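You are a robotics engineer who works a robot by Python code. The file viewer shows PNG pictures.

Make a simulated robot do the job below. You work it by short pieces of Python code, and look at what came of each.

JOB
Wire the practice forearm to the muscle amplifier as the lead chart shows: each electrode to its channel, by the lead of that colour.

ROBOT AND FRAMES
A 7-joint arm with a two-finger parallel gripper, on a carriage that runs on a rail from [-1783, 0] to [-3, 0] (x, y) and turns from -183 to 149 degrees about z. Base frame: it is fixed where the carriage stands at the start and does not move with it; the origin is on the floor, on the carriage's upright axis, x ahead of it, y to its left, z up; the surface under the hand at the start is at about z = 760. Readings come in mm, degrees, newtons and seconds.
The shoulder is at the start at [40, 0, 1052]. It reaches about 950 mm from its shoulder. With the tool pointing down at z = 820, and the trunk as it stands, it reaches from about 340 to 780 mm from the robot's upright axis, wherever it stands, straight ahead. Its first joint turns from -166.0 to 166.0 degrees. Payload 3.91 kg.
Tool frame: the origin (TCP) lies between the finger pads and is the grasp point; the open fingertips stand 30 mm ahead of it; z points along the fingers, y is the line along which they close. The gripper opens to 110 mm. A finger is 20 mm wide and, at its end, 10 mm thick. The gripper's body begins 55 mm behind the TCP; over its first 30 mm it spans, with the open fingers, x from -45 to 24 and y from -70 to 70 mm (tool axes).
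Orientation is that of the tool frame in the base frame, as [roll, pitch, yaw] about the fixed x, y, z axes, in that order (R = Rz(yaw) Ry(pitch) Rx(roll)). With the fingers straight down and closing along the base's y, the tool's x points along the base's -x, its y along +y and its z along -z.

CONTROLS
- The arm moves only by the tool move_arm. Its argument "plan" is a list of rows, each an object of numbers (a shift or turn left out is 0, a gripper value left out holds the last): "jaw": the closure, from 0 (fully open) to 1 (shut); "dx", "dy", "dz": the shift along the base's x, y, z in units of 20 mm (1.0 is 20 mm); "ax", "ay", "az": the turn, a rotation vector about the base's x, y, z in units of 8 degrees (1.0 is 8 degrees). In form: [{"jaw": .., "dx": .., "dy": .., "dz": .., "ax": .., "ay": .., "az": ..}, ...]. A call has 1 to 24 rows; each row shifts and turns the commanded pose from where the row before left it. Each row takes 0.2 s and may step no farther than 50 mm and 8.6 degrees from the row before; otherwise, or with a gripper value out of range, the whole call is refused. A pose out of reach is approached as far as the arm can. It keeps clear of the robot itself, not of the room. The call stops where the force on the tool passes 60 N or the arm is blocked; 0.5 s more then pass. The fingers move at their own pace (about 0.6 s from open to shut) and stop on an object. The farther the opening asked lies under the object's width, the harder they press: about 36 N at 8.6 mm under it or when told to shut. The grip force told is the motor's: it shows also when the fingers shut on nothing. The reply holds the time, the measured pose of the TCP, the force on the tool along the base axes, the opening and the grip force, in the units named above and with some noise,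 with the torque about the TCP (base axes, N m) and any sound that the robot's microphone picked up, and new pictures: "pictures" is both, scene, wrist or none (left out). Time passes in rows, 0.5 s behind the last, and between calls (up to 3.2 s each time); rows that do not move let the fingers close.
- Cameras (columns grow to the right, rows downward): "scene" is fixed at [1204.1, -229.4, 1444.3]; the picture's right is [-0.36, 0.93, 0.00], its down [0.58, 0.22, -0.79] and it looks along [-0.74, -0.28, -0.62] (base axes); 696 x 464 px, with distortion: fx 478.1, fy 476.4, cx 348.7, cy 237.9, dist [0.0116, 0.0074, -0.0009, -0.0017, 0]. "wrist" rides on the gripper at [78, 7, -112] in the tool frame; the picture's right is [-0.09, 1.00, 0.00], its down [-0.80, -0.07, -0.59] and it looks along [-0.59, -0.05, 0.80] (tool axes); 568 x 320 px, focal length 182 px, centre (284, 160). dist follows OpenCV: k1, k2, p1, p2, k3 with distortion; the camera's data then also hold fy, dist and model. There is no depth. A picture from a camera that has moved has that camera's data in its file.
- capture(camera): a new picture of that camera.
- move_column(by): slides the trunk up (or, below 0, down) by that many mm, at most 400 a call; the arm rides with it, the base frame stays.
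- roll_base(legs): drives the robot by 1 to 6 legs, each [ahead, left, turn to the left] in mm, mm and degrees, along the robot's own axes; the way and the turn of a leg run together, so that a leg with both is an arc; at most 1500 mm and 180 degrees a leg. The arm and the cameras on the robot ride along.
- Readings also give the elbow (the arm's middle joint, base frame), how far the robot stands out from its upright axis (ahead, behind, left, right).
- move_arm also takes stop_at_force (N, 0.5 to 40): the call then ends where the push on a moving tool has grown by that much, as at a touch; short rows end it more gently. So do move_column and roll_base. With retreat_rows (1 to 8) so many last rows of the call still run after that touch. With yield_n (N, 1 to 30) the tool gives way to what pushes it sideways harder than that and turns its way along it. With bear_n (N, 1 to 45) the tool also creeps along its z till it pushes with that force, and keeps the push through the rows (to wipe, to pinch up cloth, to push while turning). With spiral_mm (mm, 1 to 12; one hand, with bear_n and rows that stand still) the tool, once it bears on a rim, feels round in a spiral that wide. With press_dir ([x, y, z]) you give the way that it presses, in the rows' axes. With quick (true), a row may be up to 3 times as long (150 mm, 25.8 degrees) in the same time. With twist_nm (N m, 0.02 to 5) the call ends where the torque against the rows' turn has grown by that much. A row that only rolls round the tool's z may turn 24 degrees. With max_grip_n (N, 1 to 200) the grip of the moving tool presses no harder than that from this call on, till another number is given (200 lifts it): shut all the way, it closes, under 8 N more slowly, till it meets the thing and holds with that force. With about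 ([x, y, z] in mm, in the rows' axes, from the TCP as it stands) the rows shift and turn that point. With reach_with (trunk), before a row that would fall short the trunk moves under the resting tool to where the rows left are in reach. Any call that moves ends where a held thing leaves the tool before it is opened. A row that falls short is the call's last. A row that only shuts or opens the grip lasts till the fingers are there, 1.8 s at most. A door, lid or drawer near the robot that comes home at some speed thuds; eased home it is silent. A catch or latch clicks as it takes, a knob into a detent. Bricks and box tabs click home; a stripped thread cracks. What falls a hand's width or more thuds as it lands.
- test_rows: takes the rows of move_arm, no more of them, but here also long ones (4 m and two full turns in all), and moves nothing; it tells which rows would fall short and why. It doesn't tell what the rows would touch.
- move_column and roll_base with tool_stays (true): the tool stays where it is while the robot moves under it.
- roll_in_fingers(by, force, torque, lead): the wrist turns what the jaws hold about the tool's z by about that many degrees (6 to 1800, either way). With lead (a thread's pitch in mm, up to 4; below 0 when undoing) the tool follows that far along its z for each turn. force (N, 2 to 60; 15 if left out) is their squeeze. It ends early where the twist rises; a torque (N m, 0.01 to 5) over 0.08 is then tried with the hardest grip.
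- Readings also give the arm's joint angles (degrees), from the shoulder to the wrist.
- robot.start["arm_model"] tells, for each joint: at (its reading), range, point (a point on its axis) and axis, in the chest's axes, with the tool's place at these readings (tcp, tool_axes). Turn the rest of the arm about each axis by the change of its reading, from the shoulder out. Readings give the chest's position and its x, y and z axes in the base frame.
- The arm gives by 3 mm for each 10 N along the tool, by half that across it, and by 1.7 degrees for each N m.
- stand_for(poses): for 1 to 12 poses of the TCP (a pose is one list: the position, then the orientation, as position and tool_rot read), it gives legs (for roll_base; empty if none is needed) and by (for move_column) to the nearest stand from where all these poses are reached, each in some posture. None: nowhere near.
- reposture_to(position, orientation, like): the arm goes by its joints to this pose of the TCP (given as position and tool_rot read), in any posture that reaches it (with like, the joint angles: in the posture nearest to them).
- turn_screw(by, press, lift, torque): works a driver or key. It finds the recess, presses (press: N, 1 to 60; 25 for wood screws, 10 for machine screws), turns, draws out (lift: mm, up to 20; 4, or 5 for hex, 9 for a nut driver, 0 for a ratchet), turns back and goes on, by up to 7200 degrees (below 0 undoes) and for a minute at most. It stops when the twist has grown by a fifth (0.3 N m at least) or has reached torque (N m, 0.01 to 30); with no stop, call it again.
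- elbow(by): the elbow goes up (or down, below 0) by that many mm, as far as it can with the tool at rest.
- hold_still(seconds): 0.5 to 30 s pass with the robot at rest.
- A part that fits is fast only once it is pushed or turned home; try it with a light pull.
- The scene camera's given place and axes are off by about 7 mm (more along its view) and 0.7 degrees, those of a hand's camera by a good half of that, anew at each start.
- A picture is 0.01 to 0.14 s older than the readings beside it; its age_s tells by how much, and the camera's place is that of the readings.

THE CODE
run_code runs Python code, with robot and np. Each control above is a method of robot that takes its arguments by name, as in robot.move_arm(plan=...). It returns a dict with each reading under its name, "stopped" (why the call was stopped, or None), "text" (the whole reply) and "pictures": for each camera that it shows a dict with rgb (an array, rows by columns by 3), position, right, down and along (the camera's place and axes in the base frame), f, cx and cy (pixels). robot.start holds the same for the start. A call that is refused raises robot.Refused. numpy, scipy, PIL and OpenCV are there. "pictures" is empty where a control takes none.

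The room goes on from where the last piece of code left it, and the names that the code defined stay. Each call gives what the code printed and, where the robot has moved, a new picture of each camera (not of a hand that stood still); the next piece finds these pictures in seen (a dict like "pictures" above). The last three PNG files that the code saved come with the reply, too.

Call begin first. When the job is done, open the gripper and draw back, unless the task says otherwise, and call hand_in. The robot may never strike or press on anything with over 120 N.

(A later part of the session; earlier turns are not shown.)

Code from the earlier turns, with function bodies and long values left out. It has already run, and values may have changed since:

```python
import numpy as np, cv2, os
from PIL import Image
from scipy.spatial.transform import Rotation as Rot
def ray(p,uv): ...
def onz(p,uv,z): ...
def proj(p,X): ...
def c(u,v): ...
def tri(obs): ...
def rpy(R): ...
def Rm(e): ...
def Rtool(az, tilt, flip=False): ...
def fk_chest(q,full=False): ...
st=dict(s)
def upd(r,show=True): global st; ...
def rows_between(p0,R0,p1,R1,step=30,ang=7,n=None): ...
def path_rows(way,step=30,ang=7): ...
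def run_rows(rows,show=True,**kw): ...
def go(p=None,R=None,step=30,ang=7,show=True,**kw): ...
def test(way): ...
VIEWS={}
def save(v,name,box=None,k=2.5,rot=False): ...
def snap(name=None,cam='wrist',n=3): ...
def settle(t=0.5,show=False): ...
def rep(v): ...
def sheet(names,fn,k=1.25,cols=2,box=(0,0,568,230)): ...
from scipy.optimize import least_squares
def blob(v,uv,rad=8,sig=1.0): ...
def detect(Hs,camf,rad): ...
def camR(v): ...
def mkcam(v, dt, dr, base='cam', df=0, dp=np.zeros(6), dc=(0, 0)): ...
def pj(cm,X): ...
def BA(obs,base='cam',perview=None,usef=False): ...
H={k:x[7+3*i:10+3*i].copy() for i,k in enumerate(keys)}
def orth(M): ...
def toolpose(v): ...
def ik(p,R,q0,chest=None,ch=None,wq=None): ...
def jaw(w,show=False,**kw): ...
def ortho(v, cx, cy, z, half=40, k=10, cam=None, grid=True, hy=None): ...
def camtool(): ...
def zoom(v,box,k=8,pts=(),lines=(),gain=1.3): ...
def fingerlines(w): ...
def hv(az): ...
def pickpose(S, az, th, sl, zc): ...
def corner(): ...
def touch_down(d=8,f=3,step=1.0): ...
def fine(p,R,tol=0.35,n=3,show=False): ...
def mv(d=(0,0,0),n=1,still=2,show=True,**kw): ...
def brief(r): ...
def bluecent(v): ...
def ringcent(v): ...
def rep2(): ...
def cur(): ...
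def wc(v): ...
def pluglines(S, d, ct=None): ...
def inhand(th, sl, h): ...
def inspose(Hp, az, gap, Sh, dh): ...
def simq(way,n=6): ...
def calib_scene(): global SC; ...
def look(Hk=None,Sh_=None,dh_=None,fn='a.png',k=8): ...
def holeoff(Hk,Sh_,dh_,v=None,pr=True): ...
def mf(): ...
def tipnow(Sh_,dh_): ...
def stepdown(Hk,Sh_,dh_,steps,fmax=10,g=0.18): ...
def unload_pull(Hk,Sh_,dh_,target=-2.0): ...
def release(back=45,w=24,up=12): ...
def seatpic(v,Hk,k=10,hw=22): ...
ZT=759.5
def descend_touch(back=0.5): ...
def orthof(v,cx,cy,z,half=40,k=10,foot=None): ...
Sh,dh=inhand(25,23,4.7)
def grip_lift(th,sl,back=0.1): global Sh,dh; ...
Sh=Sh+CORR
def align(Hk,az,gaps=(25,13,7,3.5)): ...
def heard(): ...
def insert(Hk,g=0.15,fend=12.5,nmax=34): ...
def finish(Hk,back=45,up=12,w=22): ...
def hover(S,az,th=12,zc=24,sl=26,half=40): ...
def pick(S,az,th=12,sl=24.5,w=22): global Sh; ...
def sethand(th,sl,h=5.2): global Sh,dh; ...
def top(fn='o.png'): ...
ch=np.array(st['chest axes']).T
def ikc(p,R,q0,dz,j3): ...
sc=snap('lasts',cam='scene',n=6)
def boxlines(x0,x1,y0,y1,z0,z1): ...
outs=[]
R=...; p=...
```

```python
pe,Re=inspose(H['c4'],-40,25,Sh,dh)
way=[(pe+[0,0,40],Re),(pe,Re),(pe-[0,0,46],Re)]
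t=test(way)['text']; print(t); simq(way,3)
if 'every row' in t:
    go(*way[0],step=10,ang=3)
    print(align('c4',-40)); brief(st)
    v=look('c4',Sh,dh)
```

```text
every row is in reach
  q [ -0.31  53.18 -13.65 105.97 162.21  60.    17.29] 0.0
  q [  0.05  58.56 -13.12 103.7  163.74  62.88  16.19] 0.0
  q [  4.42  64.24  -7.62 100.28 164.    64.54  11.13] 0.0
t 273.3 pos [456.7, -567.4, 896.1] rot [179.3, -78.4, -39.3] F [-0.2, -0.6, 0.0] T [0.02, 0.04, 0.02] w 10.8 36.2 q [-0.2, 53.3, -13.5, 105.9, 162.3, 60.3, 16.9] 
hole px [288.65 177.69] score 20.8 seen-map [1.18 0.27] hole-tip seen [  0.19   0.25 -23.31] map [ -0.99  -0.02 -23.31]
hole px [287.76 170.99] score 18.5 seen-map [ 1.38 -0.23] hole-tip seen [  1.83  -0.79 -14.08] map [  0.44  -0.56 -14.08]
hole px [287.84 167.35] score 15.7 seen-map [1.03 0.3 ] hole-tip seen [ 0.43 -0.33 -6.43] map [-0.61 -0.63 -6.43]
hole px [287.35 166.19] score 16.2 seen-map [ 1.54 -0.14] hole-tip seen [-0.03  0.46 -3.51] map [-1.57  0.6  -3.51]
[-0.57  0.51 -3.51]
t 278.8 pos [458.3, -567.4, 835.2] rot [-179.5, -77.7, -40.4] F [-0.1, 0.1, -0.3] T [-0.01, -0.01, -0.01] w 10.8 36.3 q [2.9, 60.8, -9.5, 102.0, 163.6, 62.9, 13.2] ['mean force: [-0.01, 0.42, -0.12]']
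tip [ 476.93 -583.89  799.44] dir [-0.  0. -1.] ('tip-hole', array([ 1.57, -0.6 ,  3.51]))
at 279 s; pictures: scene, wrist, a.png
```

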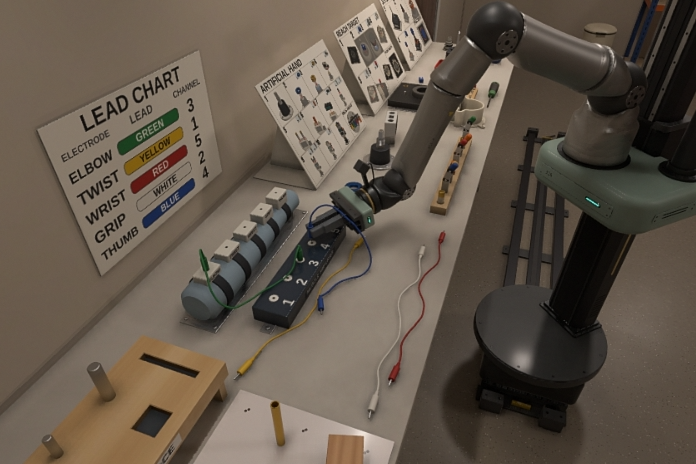

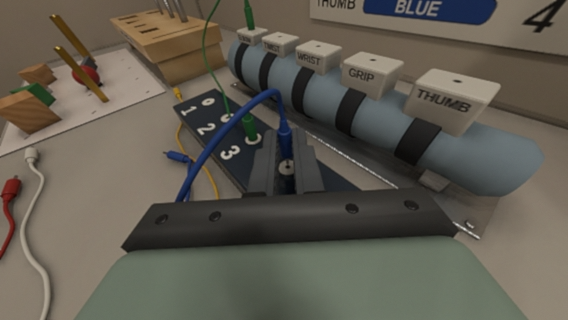

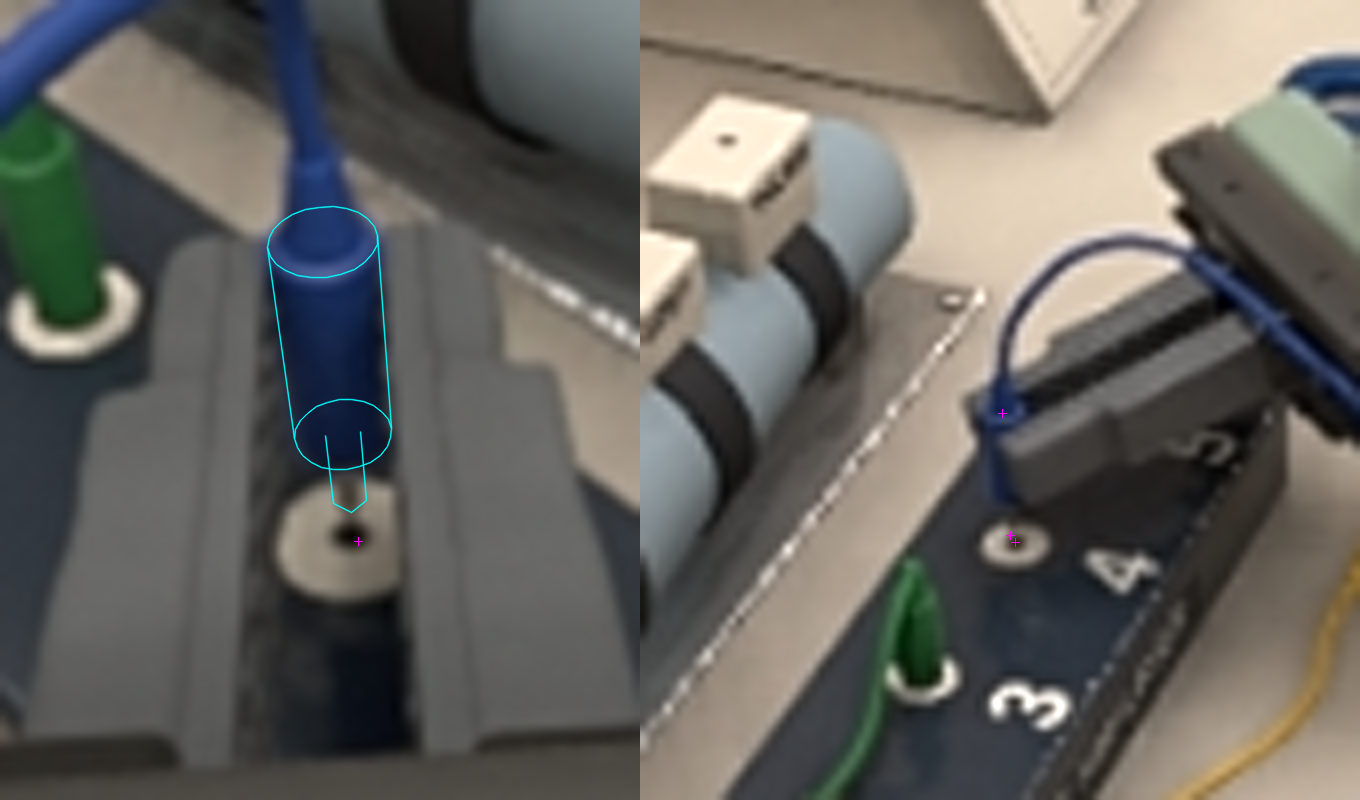

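```python
mv((0,0.4,0),show=False)
res=insert('c4'); print(res); brief(st)
v=look('c4',Sh,dh)
```

```text
0 tip-hole [ 1.15 -0.52  2.41] F [-0.01 -0.03 -0.14] w 10.8  
1 tip-hole [0.63 0.66 2.2 ] F [ 0.19 -0.3  -0.08] w 10.8  
2 tip-hole [1.31 0.52 1.59] F [ 0.05  0.27 -0.39] w 10.8  
3 tip-hole [1.31 0.53 1.59] F [0.21 0.07 0.01] w 10.8  
4 tip-hole [ 1.08 -0.47 -1.07] F [ 0.11 -0.1  -0.19] w 10.8  
5 tip-hole [ 1.43 -0.17 -1.33] F [0.45 0.03 0.06] w 10.8  
6 tip-hole [ 1.87 -0.55 -2.11] F [0.16 1.07 0.59] w 10.8  
7 tip-hole [ 1.69  0.34 -3.13] F [0.37 0.22 1.34] w 10.8  
8 tip-hole [ 1.95  0.16 -3.63] F [0.02 0.01 1.92] w 10.8  
9 tip-hole [ 1.61  0.19 -4.59] F [-0.01  0.    2.99] w 10.8  
10 tip-hole [ 1.05  0.   -6.28] F [-0.15 -0.47  2.36] w 10.8  
11 tip-hole [ 1.17  0.03 -6.98] F [-0.29  0.57  2.54] w 10.8  
12 tip-hole [ 0.75 -0.46 -7.43] F [-0.14  0.38  3.86] w 10.8  
13 tip-hole [ 0.84 -0.56 -7.72] F [-0.33 -0.02  4.82] w 10.8  
14 tip-hole [ 0.62 -0.3  -7.64] F [-0.19 -0.09  4.77] w 10.8  
15 tip-hole [ 0.98 -0.15 -9.24] F [-0.22  0.59  7.91] w 10.8  
16 tip-hole [ 1.22 -0.17 -9.65] F [-0.74 -0.06  8.7 ] w 10.8  
17 tip-hole [ 1.49 -0.43 -9.37] F [0.36 0.71 9.23] w 10.8  
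18 tip-hole [  1.27  -0.24 -12.21] F [1.51 0.43 7.55] w 10.8  ['heard: snap']
19 tip-hole [  1.61   0.16 -13.64] F [1.48 1.16 7.68] w 10.8  
20 tip-hole [  1.51   0.19 -14.21] F [1.28 1.12 8.36] w 10.8  
21 tip-hole [  1.1   -0.42 -14.71] F [-0.46  0.83  9.5 ] w 10.8  
22 tip-hole [  1.21  -0.35 -14.6 ] F [-0.6   1.23 12.42] w 10.8  
home
t 295.8 pos [458.4, -567.4, 816.3] rot [179.6, -78.8, -39.7] F [-0.7, 1.5, 11.5] T [-0.08, -0.1, -0.09] w 10.8 36.3 q [5.0, 63.7, -6.7, 100.4, 164.1, 64.6, 10.2] ['mean force: [-0.6, 1.23, 12.42]']
tip [ 476.57 -583.64  781.33] dir [ 0.01 -0.01 -1.  ] ('tip-hole', array([  1.21,  -0.35, -14.6 ]))
at 296 s; pictures: scene, wrist, a.png
```

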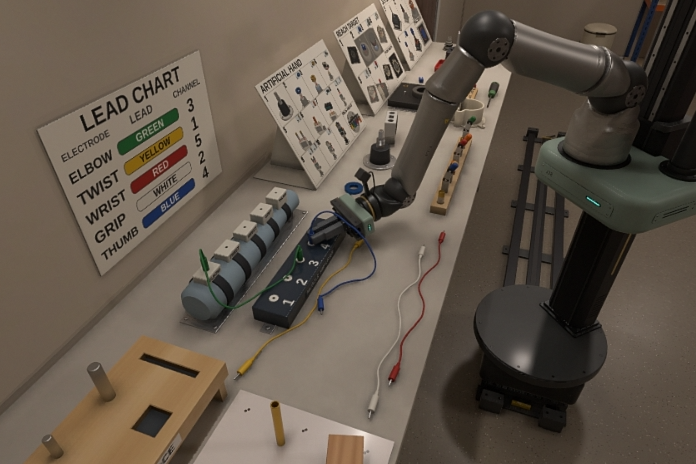

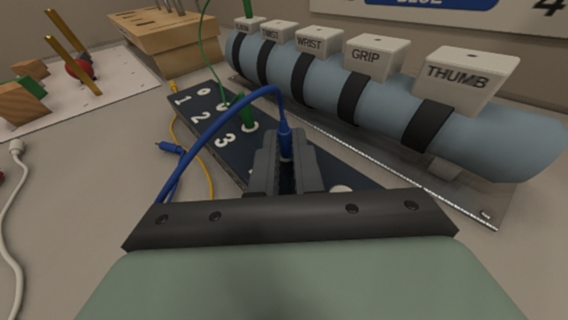

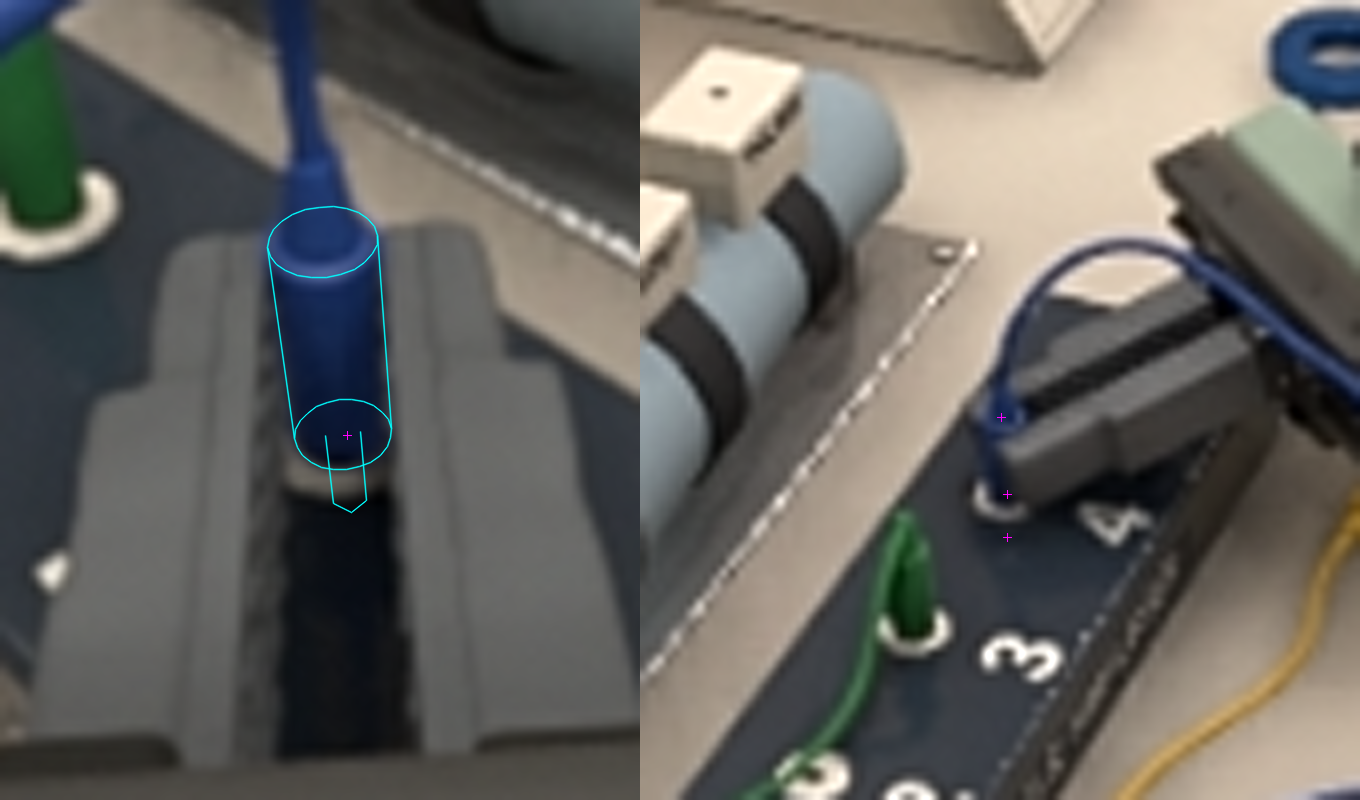

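```python
finish('c4',back=50,up=10)
```

```text
pull: depth before -14.6 now [  1.69  -0.13 -14.31] F [ 0.28 -0.32 -2.62]
press: [  1.92  -0.1  -13.87] F [-0.83 -0.75  2.59]
t 305.5 pos [419.1, -533.6, 834.4] rot [179.6, -78.2, -39.7] F [-0.6, 0.3, 0.9] T [0.01, 0.02, 0.02] w 21.6 0.0 q [6.0, 58.4, -7.1, 111.4, 162.8, 69.9, 8.9] ['mean force: [-0.45, 0.87, -0.01]']
at 306 s; pictures: scene, wrist, a.png
```

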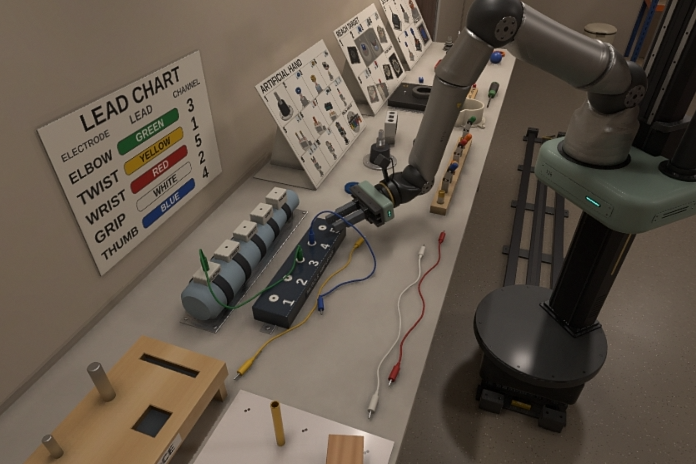

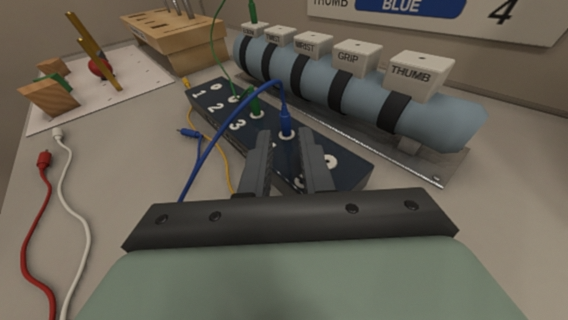

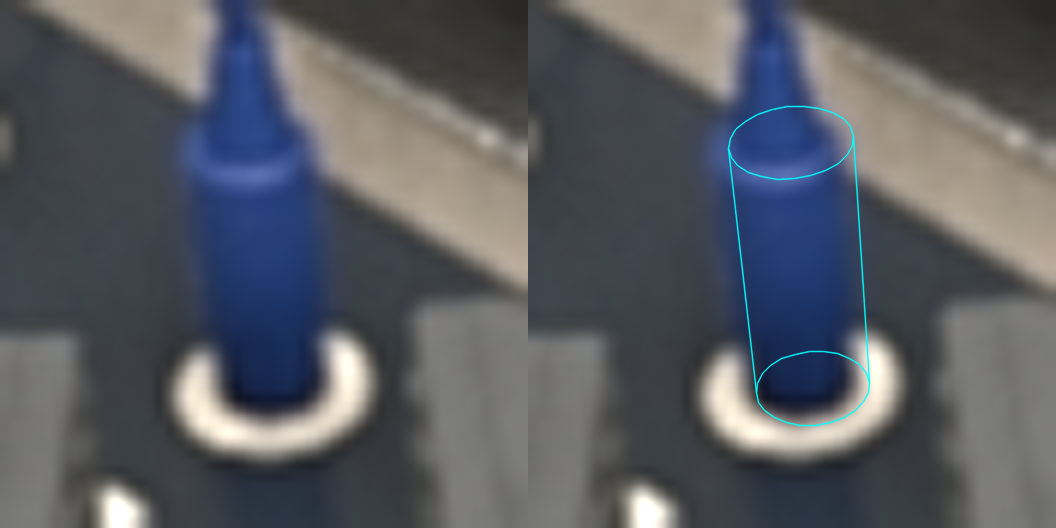

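```python
way=[((398,-520,865),Rtool(-38,76)),((398,-515,950),Rtool(-20,60)),((450,-450,980),Rtool(0,0)),((480,-450,980),Rtool(90,0)),((560,-470,950),Rtool(10,10,True)),((600,-500,850),Rtool(20,12,True))]
print(test(way)['text']); simq(way,4)
run_rows(path_rows(way,step=25,ang=8)); settle()
v=snap('last',n=4); Image.fromarray(orthof(v,610,-505,765,half=50,k=9)).save('o.png')
```

```text
every row is in reach
  q [  7.    52.21  -8.56 117.42 157.51  68.46  10.64] 0.0
  q [  9.23  36.56 -12.04 112.91 115.05  47.23  36.69] 0.0
  q [-28.53  46.5  -46.16  81.42  34.71  66.79 112.04] 0.0
  q [-18.3   44.08 -26.49  75.52  20.04  64.96  34.23] 0.0
  q [ -3.59  52.12  -0.17  61.11   9.18  60.89 -56.16] 0.0
  q [ -2.1   70.79   2.98  40.4    8.76  63.54 -66.19] 0.0
t 315.2 pos [601.0, -499.5, 850.4] rot [-180.0, 12.0, -159.7] F [-0.4, 0.2, -0.1] T [0.0, 0.01, 0.0] w 21.6 0.1 q [1.5, 71.6, 14.6, 39.7, -3.5, 63.8, -61.8]
at 316 s; pictures: scene, wrist, o.png
```

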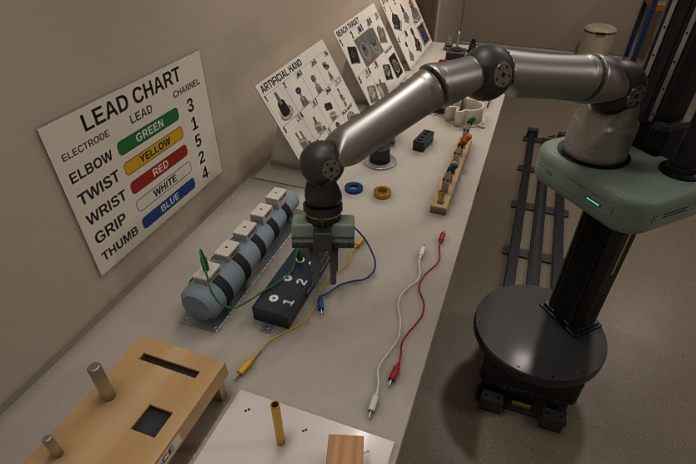

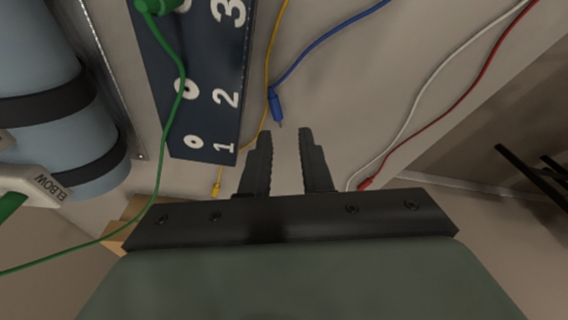

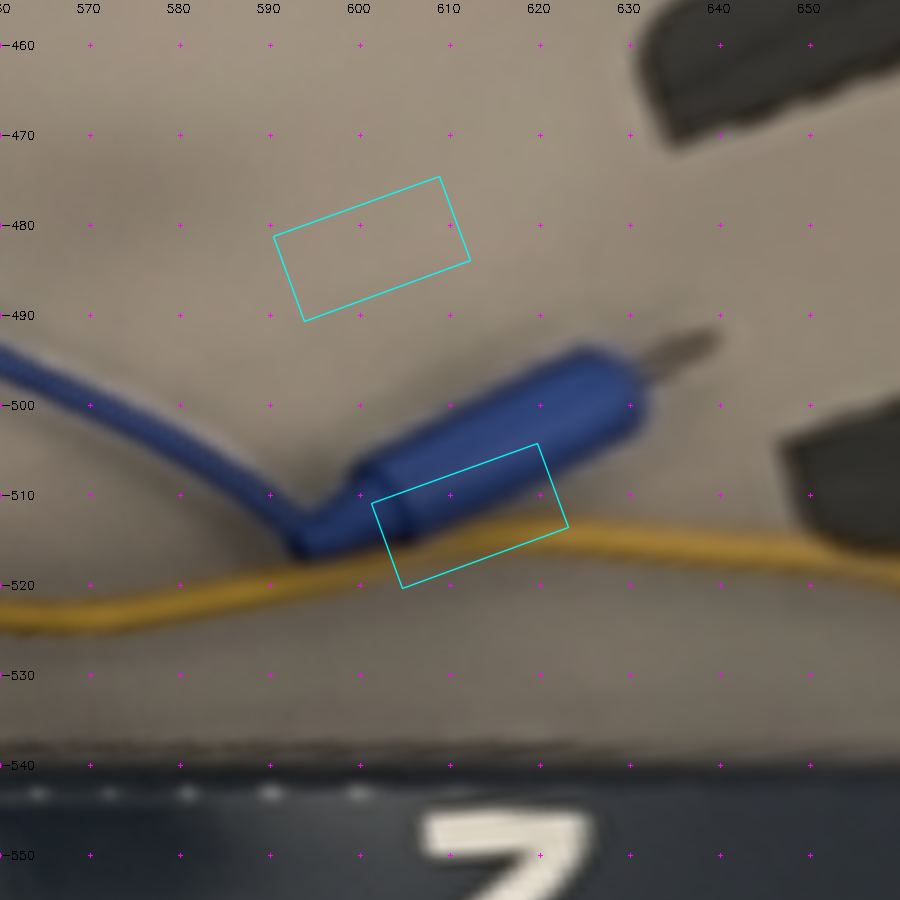

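```python
jaw(14)
R=Rtool(-27,0,True); P=np.array([570,-500.5,ZT+30+12]); print(test([(P,R)])['text']); go(P+[0,0,20],R,show=False); go(P,R,show=False); fine(P,R,tol=0.8,n=2)
v=snap('last',n=4); Image.fromarray(orthof(v,580,-505,761.5,half=40,k=9)).save('o.png')
```

```text
every row is in reach
at 320 s; pictures: scene, wrist, o.png
```

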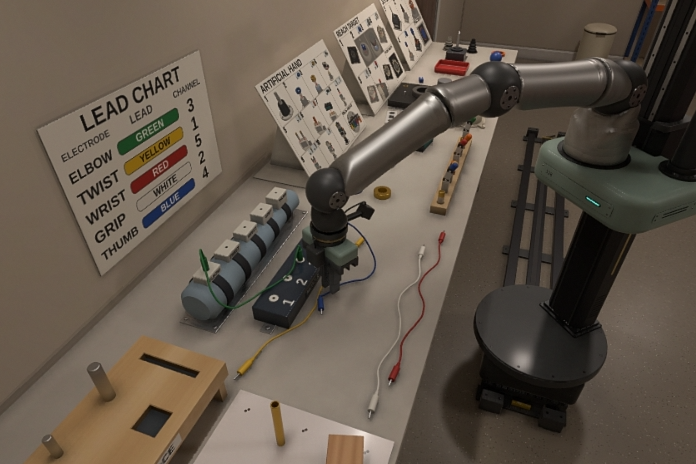

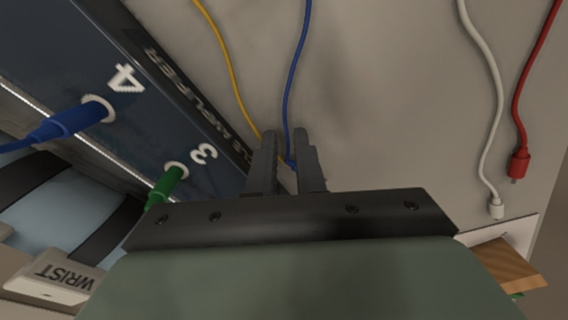

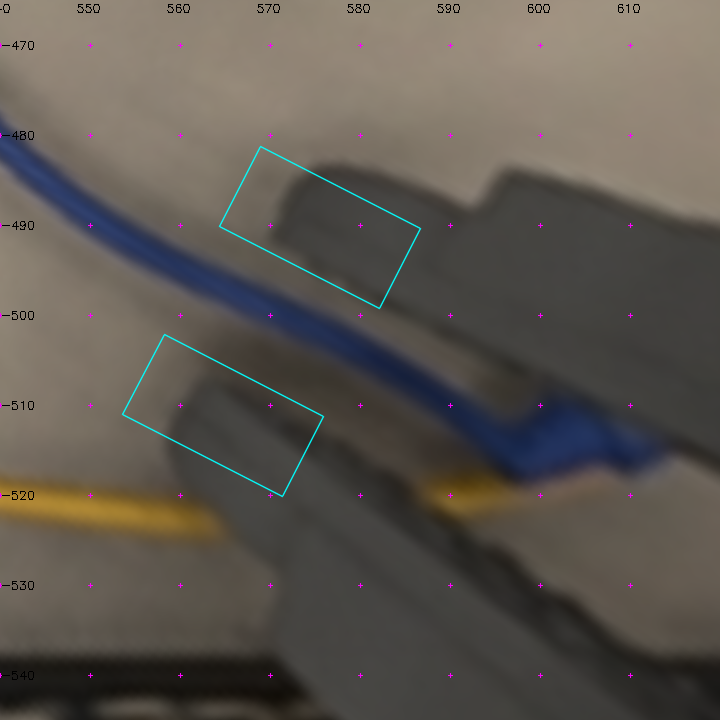

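```python
mv((-1,2.5,-7),n=3,show=False,stop_at_force=3)
descend_touch(0.4)
jaw(0.6,True); settle()
p,R=cur(); go(p+[0,0,2],R,show=False)
go(p+[-8,52,2],Rtool(-12,0,True),step=6,ang=3); settle()
mv((0,0,-1.2),show=False); jaw(16); settle(); mv((0,0,35),n=4,show=False); jaw(26)
go((590,-455,845),Rtool(5,12,True)); settle()
v=snap('last',n=4); Image.fromarray(orthof(v,600,-460,765,half=50,k=9)).save('o.png')
```

```text
t 323.3 pos [569.7, -498.3, 788.7] rot [-179.8, 0.0, 152.7] F [-0.3, -0.4, 0.6] T [-0.01, -0.02, 0.0] w 13.5 0.0 q [-4.5, 75.1, 0.7, 40.5, -1.0, 64.5, -13.2] ["stopped in row 7: the force on the tool changed by as much as was asked; the commanded pose now lies on the row's line, as far along as the tool got"]
touch: corner z 759.09 F [-0.01  0.35  2.29]
clear: F [ 0.04 -0.14  0.58] corner [ 560.63 -493.34  758.96]
t 325.6 pos [569.7, -498.2, 788.7] rot [-179.8, 0.0, 152.7] F [-0.4, -0.4, -0.8] T [0.01, 0.01, 0.01] w 1.9 36.1 q [-4.5, 75.1, 0.7, 40.6, -1.0, 64.4, -13.2] ['mean force: [0.09, -0.07, 0.45]']
t 328.9 pos [562.2, -445.1, 790.7] rot [179.7, 0.2, 168.3] F [0.9, 0.0, -0.3] T [0.01, 0.01, -0.01] w 1.9 35.9 q [-5.7, 66.3, 3.7, 59.3, -3.8, 54.5, -24.4] 
t 334.1 pos [589.2, -456.1, 843.2] rot [-179.9, 11.8, -175.2] F [0.6, 0.2, 0.0] T [0.01, -0.02, 0.04] w 25.8 0.1 q [0.2, 61.7, 12.5, 61.3, -3.5, 49.2, -43.3]
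at 335 s; pictures: scene, wrist, o.png
```

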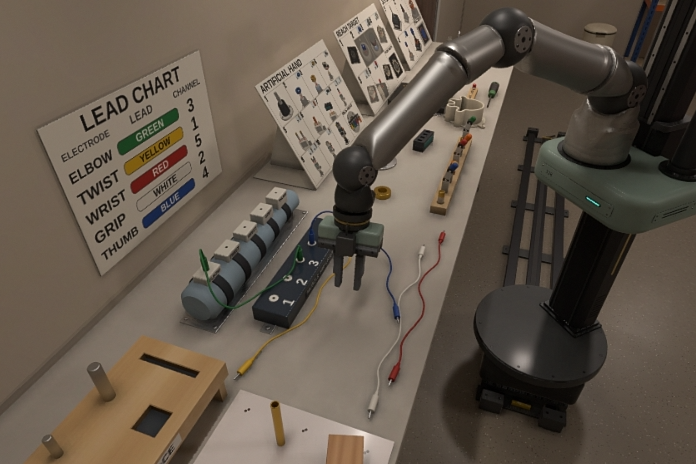

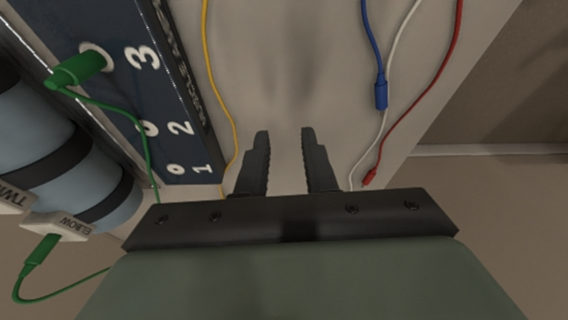

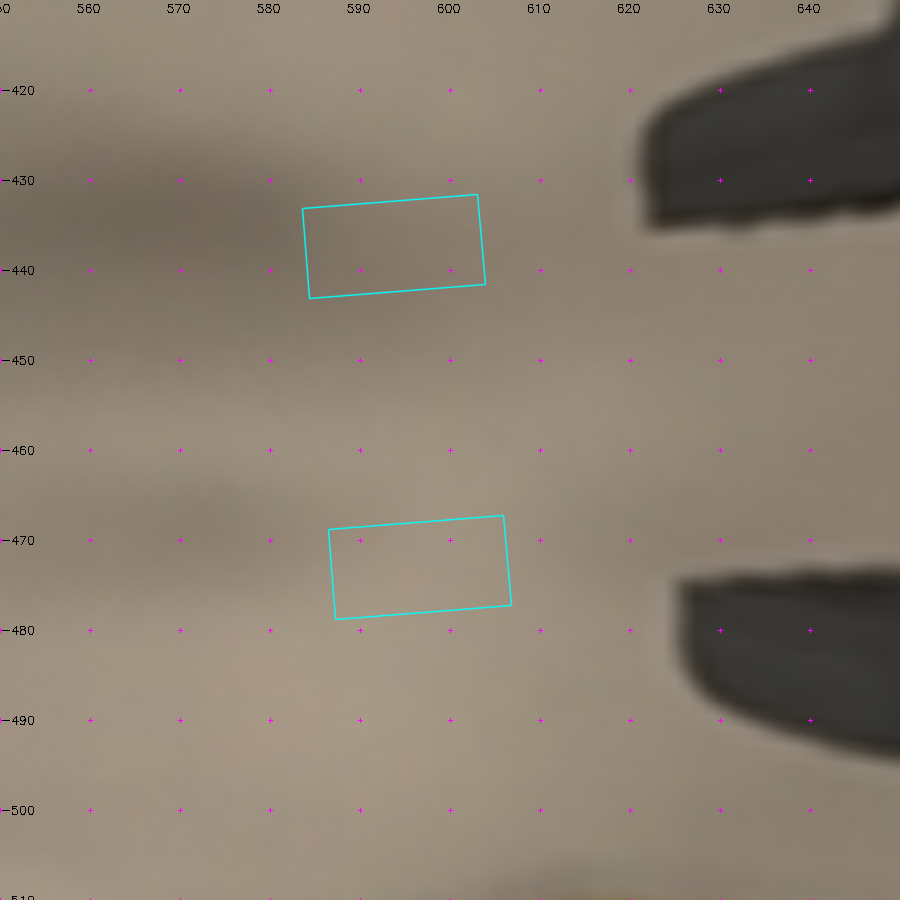

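```python
top('a.png')
go((570,-372,830),Rtool(15,12,True)); settle()
v=snap('last',n=4); Image.fromarray(orthof(v,585,-362,764,half=50,k=9)).save('o.png')
```

```text
t 335.8 pos [570.5, -371.9, 833.0] rot [179.9, 12.0, -164.8] F [0.7, 0.0, 0.4] T [0.01, 0.03, 0.0] w 25.8 0.1 q [-0.6, 54.3, 15.7, 80.1, -5.2, 39.3, -48.0]
at 336 s; pictures: scene, wrist, a.png, o.png
```

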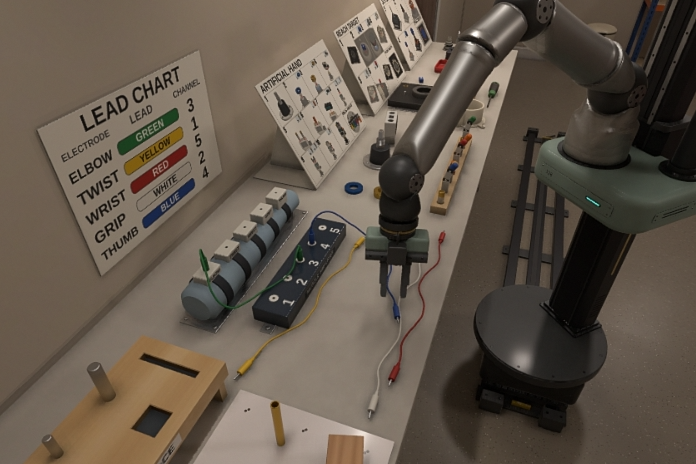

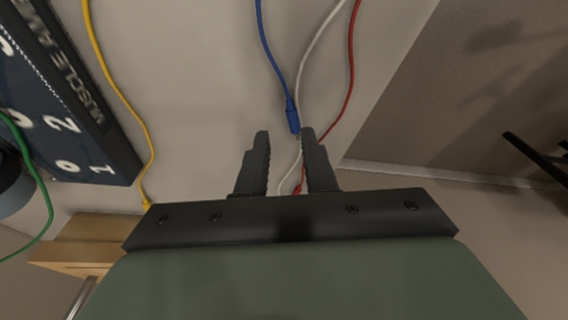

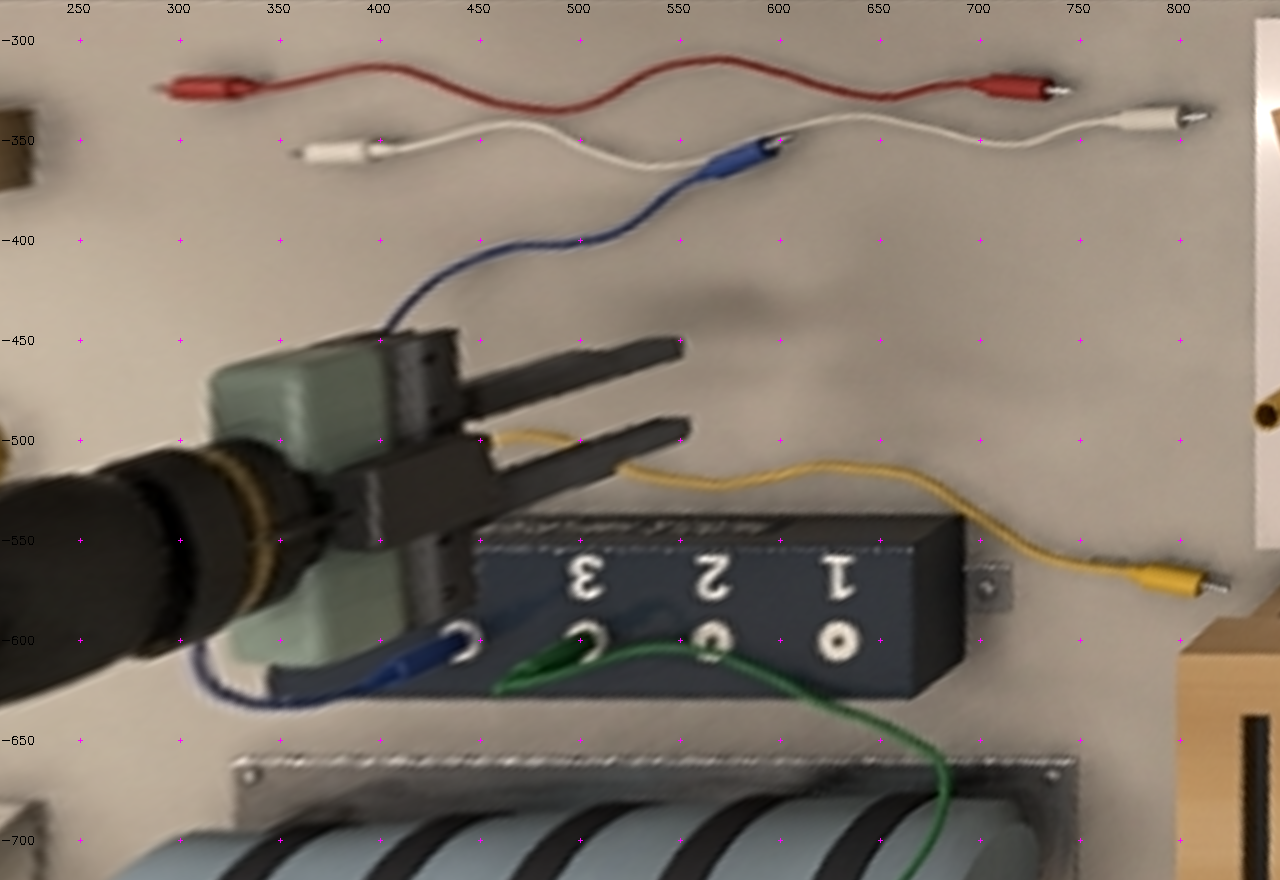

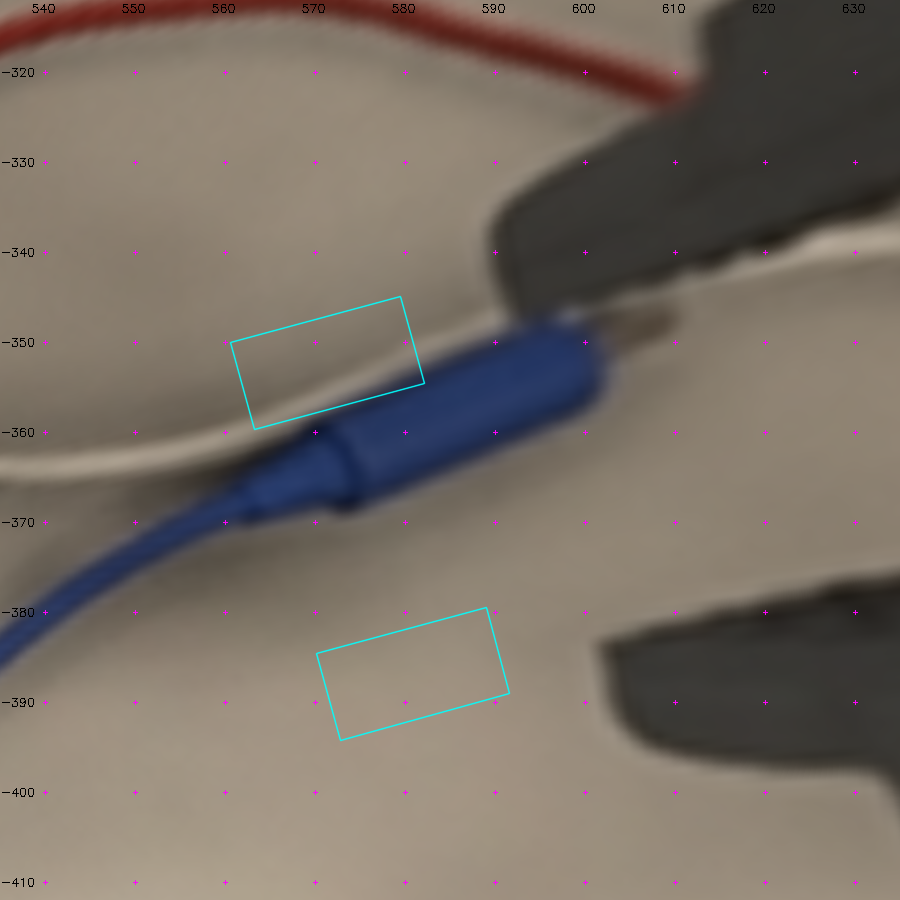

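```python
Sb=np.array([597.3,-353]); azb=23.5; nrm=hv(azb+90)
jaw(20)
p,R=pickpose(Sb,azb,12,24,ZT+15); go(p,R,show=False); fine(p,R,tol=0.8,n=2)
z=corner()[2]; mv((0,0,ZT+8-z),n=4,stop_at_force=3,show=False); print(corner())
z=corner()[2]; mv((0,0,ZT+4.6-z),n=4,stop_at_force=2.5); print(corner())
mv(-nrm*20,n=8,stop_at_force=4); print(corner())
v=snap('last',n=4); Image.fromarray(orthof(v,590,-370,765,half=40,k=10)).save('o.png')
```

```text
[ 574.39 -361.68  767.9 ]
t 341.6 pos [577.8, -360.4, 795.6] rot [180.0, 12.4, -156.7] F [0.4, -0.5, -0.1] T [-0.03, 0.04, 0.01] w 20.1 0.0 q [-0.1, 58.9, 17.9, 78.4, -7.3, 37.9, -54.6] ['mean force: [0.0, 0.0, -0.6]']
[ 574.7  -361.65  764.35]
t 343.8 pos [585.5, -380.7, 795.9] rot [180.0, 12.4, -156.7] F [-0.5, 0.5, 1.1] T [0.01, -0.02, -0.01] w 20.1 0.0 q [0.3, 61.2, 18.0, 73.4, -7.4, 40.8, -55.7] ['mean force: [0.56, 0.01, 0.09]']
[ 582.72 -380.68  763.93]
at 344 s; pictures: scene, wrist, o.png
```

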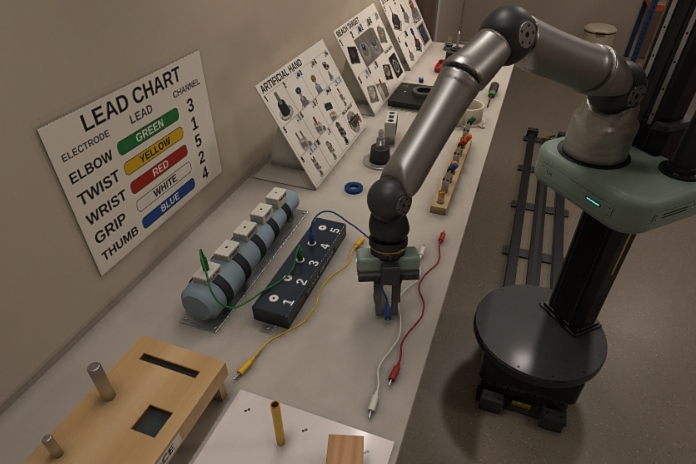

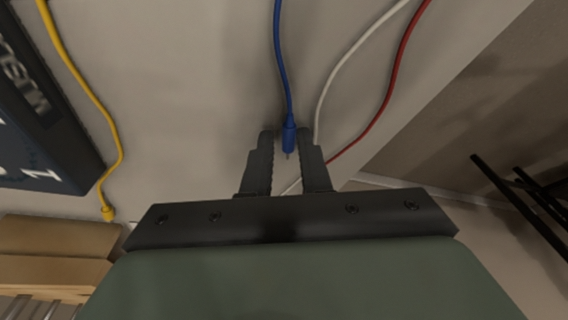

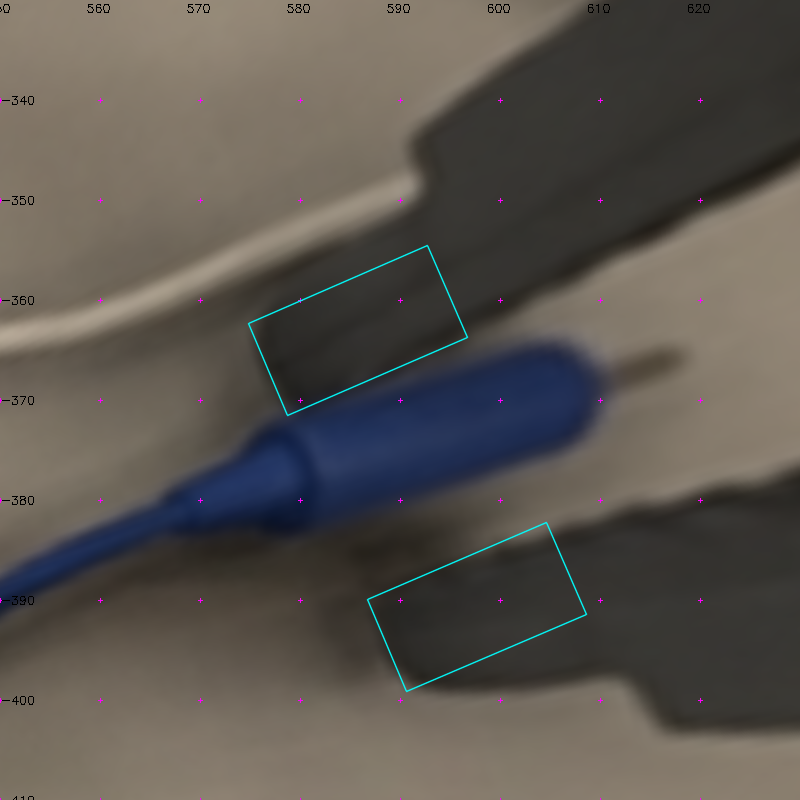

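```python
L=corner(); R=Rtool(17.5,12,True); L2=L-hv(107.5)*3
go(L2-R@np.array([10,0,30.]),R,step=3,ang=2); 
print(grip_lift(12,24.5))
```

```text
t 344.9 pos [586.9, -382.3, 796.4] rot [-179.6, 12.0, -162.6] F [0.4, 0.4, 0.1] T [-0.01, -0.01, -0.01] w 20.1 0.0 q [-1.2, 60.4, 15.8, 74.1, -6.4, 39.2, -50.0] 
t 347.2 pos [587.6, -382.2, 790.8] rot [-179.7, 11.9, -162.5] F [0.6, 0.9, 0.2] T [0.0, 0.0, -0.01] w 20.1 0.1 q [-1.3, 61.0, 15.7, 73.8, -6.5, 39.0, -50.0] ["stopped in row 9: the force on the tool changed by as much as was asked; the commanded pose now lies on the row's line, as far along as the tool got"]
touch: corner z 759.33 F [1.83 0.41 2.2 ]
clear: F [ 0.61 -0.15  0.4 ] corner [ 583.14 -383.04  759.23]
t 350.5 pos [587.1, -382.4, 790.8] rot [-179.6, 11.9, -162.5] F [-0.5, 1.4, 0.6] T [0.02, -0.01, 0.01] w 10.6 35.8 q [-1.3, 61.0, 15.7, 73.9, -6.5, 39.0, -50.1] ['mean force: [0.42, 0.34, 0.19]']
t 351.0 pos [587.1, -382.4, 790.8] rot [-179.6, 11.9, -162.5] F [0.6, -0.1, 0.0] T [0.0, -0.03, -0.01] w 10.6 36.5 q [-1.3, 61.0, 15.7, 73.9, -6.5, 39.0, -50.1] ['mean force: [0.02, -0.18, 0.13]']
t 351.9 pos [587.3, -382.6, 796.0] rot [-179.6, 11.9, -162.5] F [0.2, -0.7, 0.6] T [0.02, 0.01, -0.02] w 10.6 35.9 q [-1.2, 60.5, 15.8, 73.9, -6.5, 39.3, -50.0] ['mean force: [-0.11, 0.33, 0.22]']
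t 353.2 pos [587.5, -383.5, 810.9] rot [-179.6, 11.9, -162.5] F [-0.3, 0.9, 0.2] T [-0.02, 0.0, -0.02] w 10.6 36.0 q [-1.0, 59.0, 16.0, 74.1, -6.3, 40.6, -50.0] ['mean force: [-0.08, 0.38, -0.18]']
True
at 353 s; pictures: scene, wrist, a.png
```

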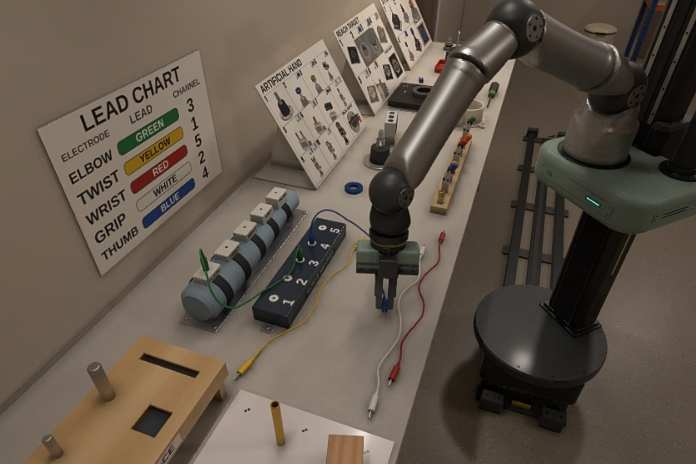

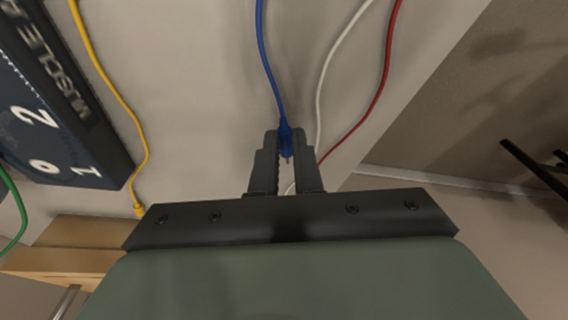

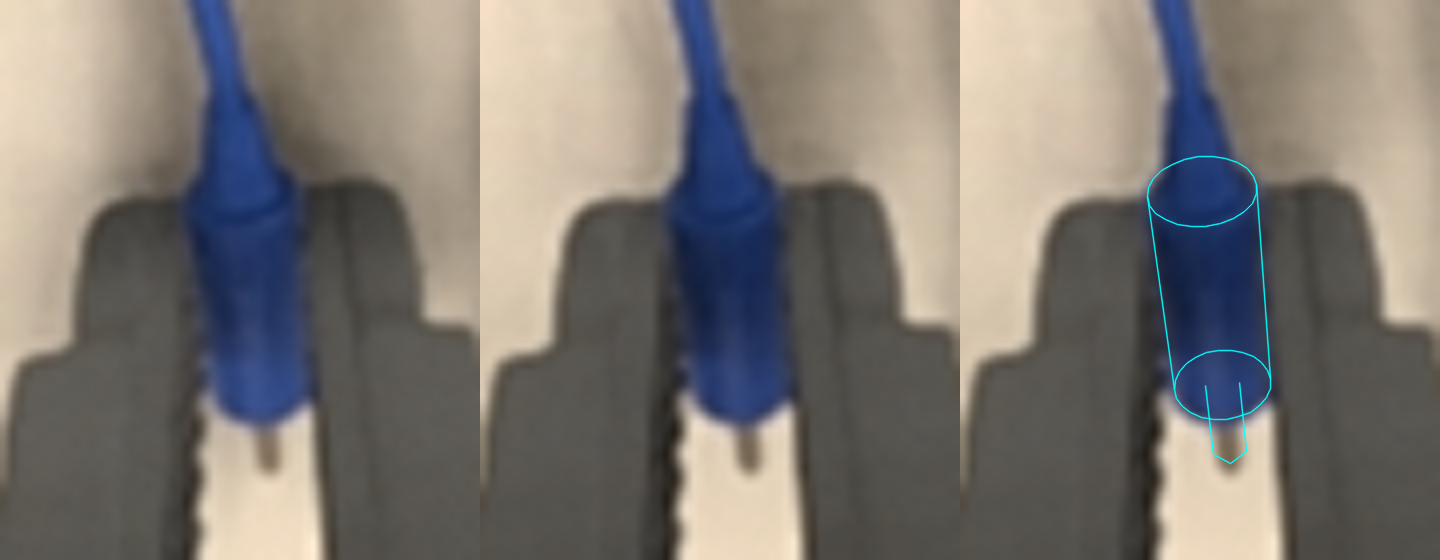

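```python
sethand(12,25.6)
pe,Re=inspose(H['e5'],-80,25,Sh,dh); print(pe)
way=[((570,-420,900),Rtool(40,10,True)),((550,-480,1030),Rtool(85,0,True)),((545,-590,1090),Rtool(-85,45)),((490,-660,1060),Rtool(-82,78)),((420,-675,980),Rtool(-80,78)),(pe,Re),(pe-[0,0,44],Re)]
t=test(way)['text']; print(t); simq(way,4)
if 'every row' in t: run_rows(path_rows(way[:4],step=14,ang=4)); settle()
```

```text
[ 400.53 -676.22  917.67]
every row is in reach
  q [  4.96  55.92  22.34  65.83 -10.05  58.58 -72.81] 0.0
  q [   5.2    55.58   26.57   44.76  -21.8    83.21 -117.31] 0.0
  q [  -0.64   45.85   10.49   60.07  -51.56   50.95 -109.3 ] 0.0
  q [  -7.65   47.24  -11.27   80.19 -113.96   36.52  -42.83] 0.0
  q [  -0.26   49.84   -9.04   90.5  -137.74   41.19  -20.35] 0.0
  q [   1.96   55.67   -8.02   91.42 -143.49   46.37  -13.63] 0.0
  q [   2.34   60.98   -7.52   89.24 -144.53   49.07  -11.49] 0.0
t 362.2 pos [491.2, -660.1, 1061.7] rot [179.5, -78.2, -82.0] F [0.0, -0.6, 0.6] T [0.01, -0.01, 0.0] w 10.6 36.1 q [-13.9, 48.5, -21.0, 80.0, -110.4, 32.4, -40.3]
at 363 s; pictures: scene, wrist
```

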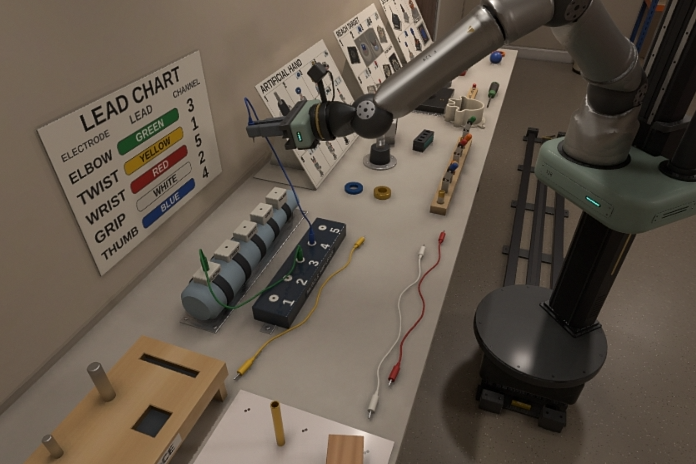

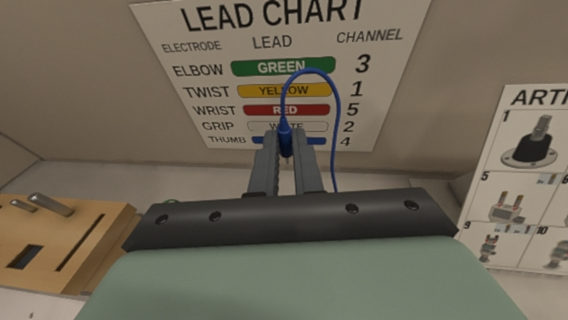

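```python
run_rows(path_rows([((450,-655,1000),Rtool(-80,78)),((410,-668,950),Rtool(-80,78))],step=10,ang=4)); settle()
v=look('e5',Sh,dh)
```

```text
t 365.9 pos [410.1, -669.0, 948.6] rot [-179.7, -77.6, -79.9] F [0.2, 0.3, -0.6] T [0.03, 0.0, 0.02] w 10.6 36.0 q [-5.6, 52.9, -17.0, 92.6, -140.7, 40.9, -10.5] 
tip [ 414.53 -693.67  914.72] dir [-0.    0.01 -1.  ] ('tip-hole', array([ 9.64,  7.28, 56.84]))
at 366 s; pictures: scene, wrist, a.png
```

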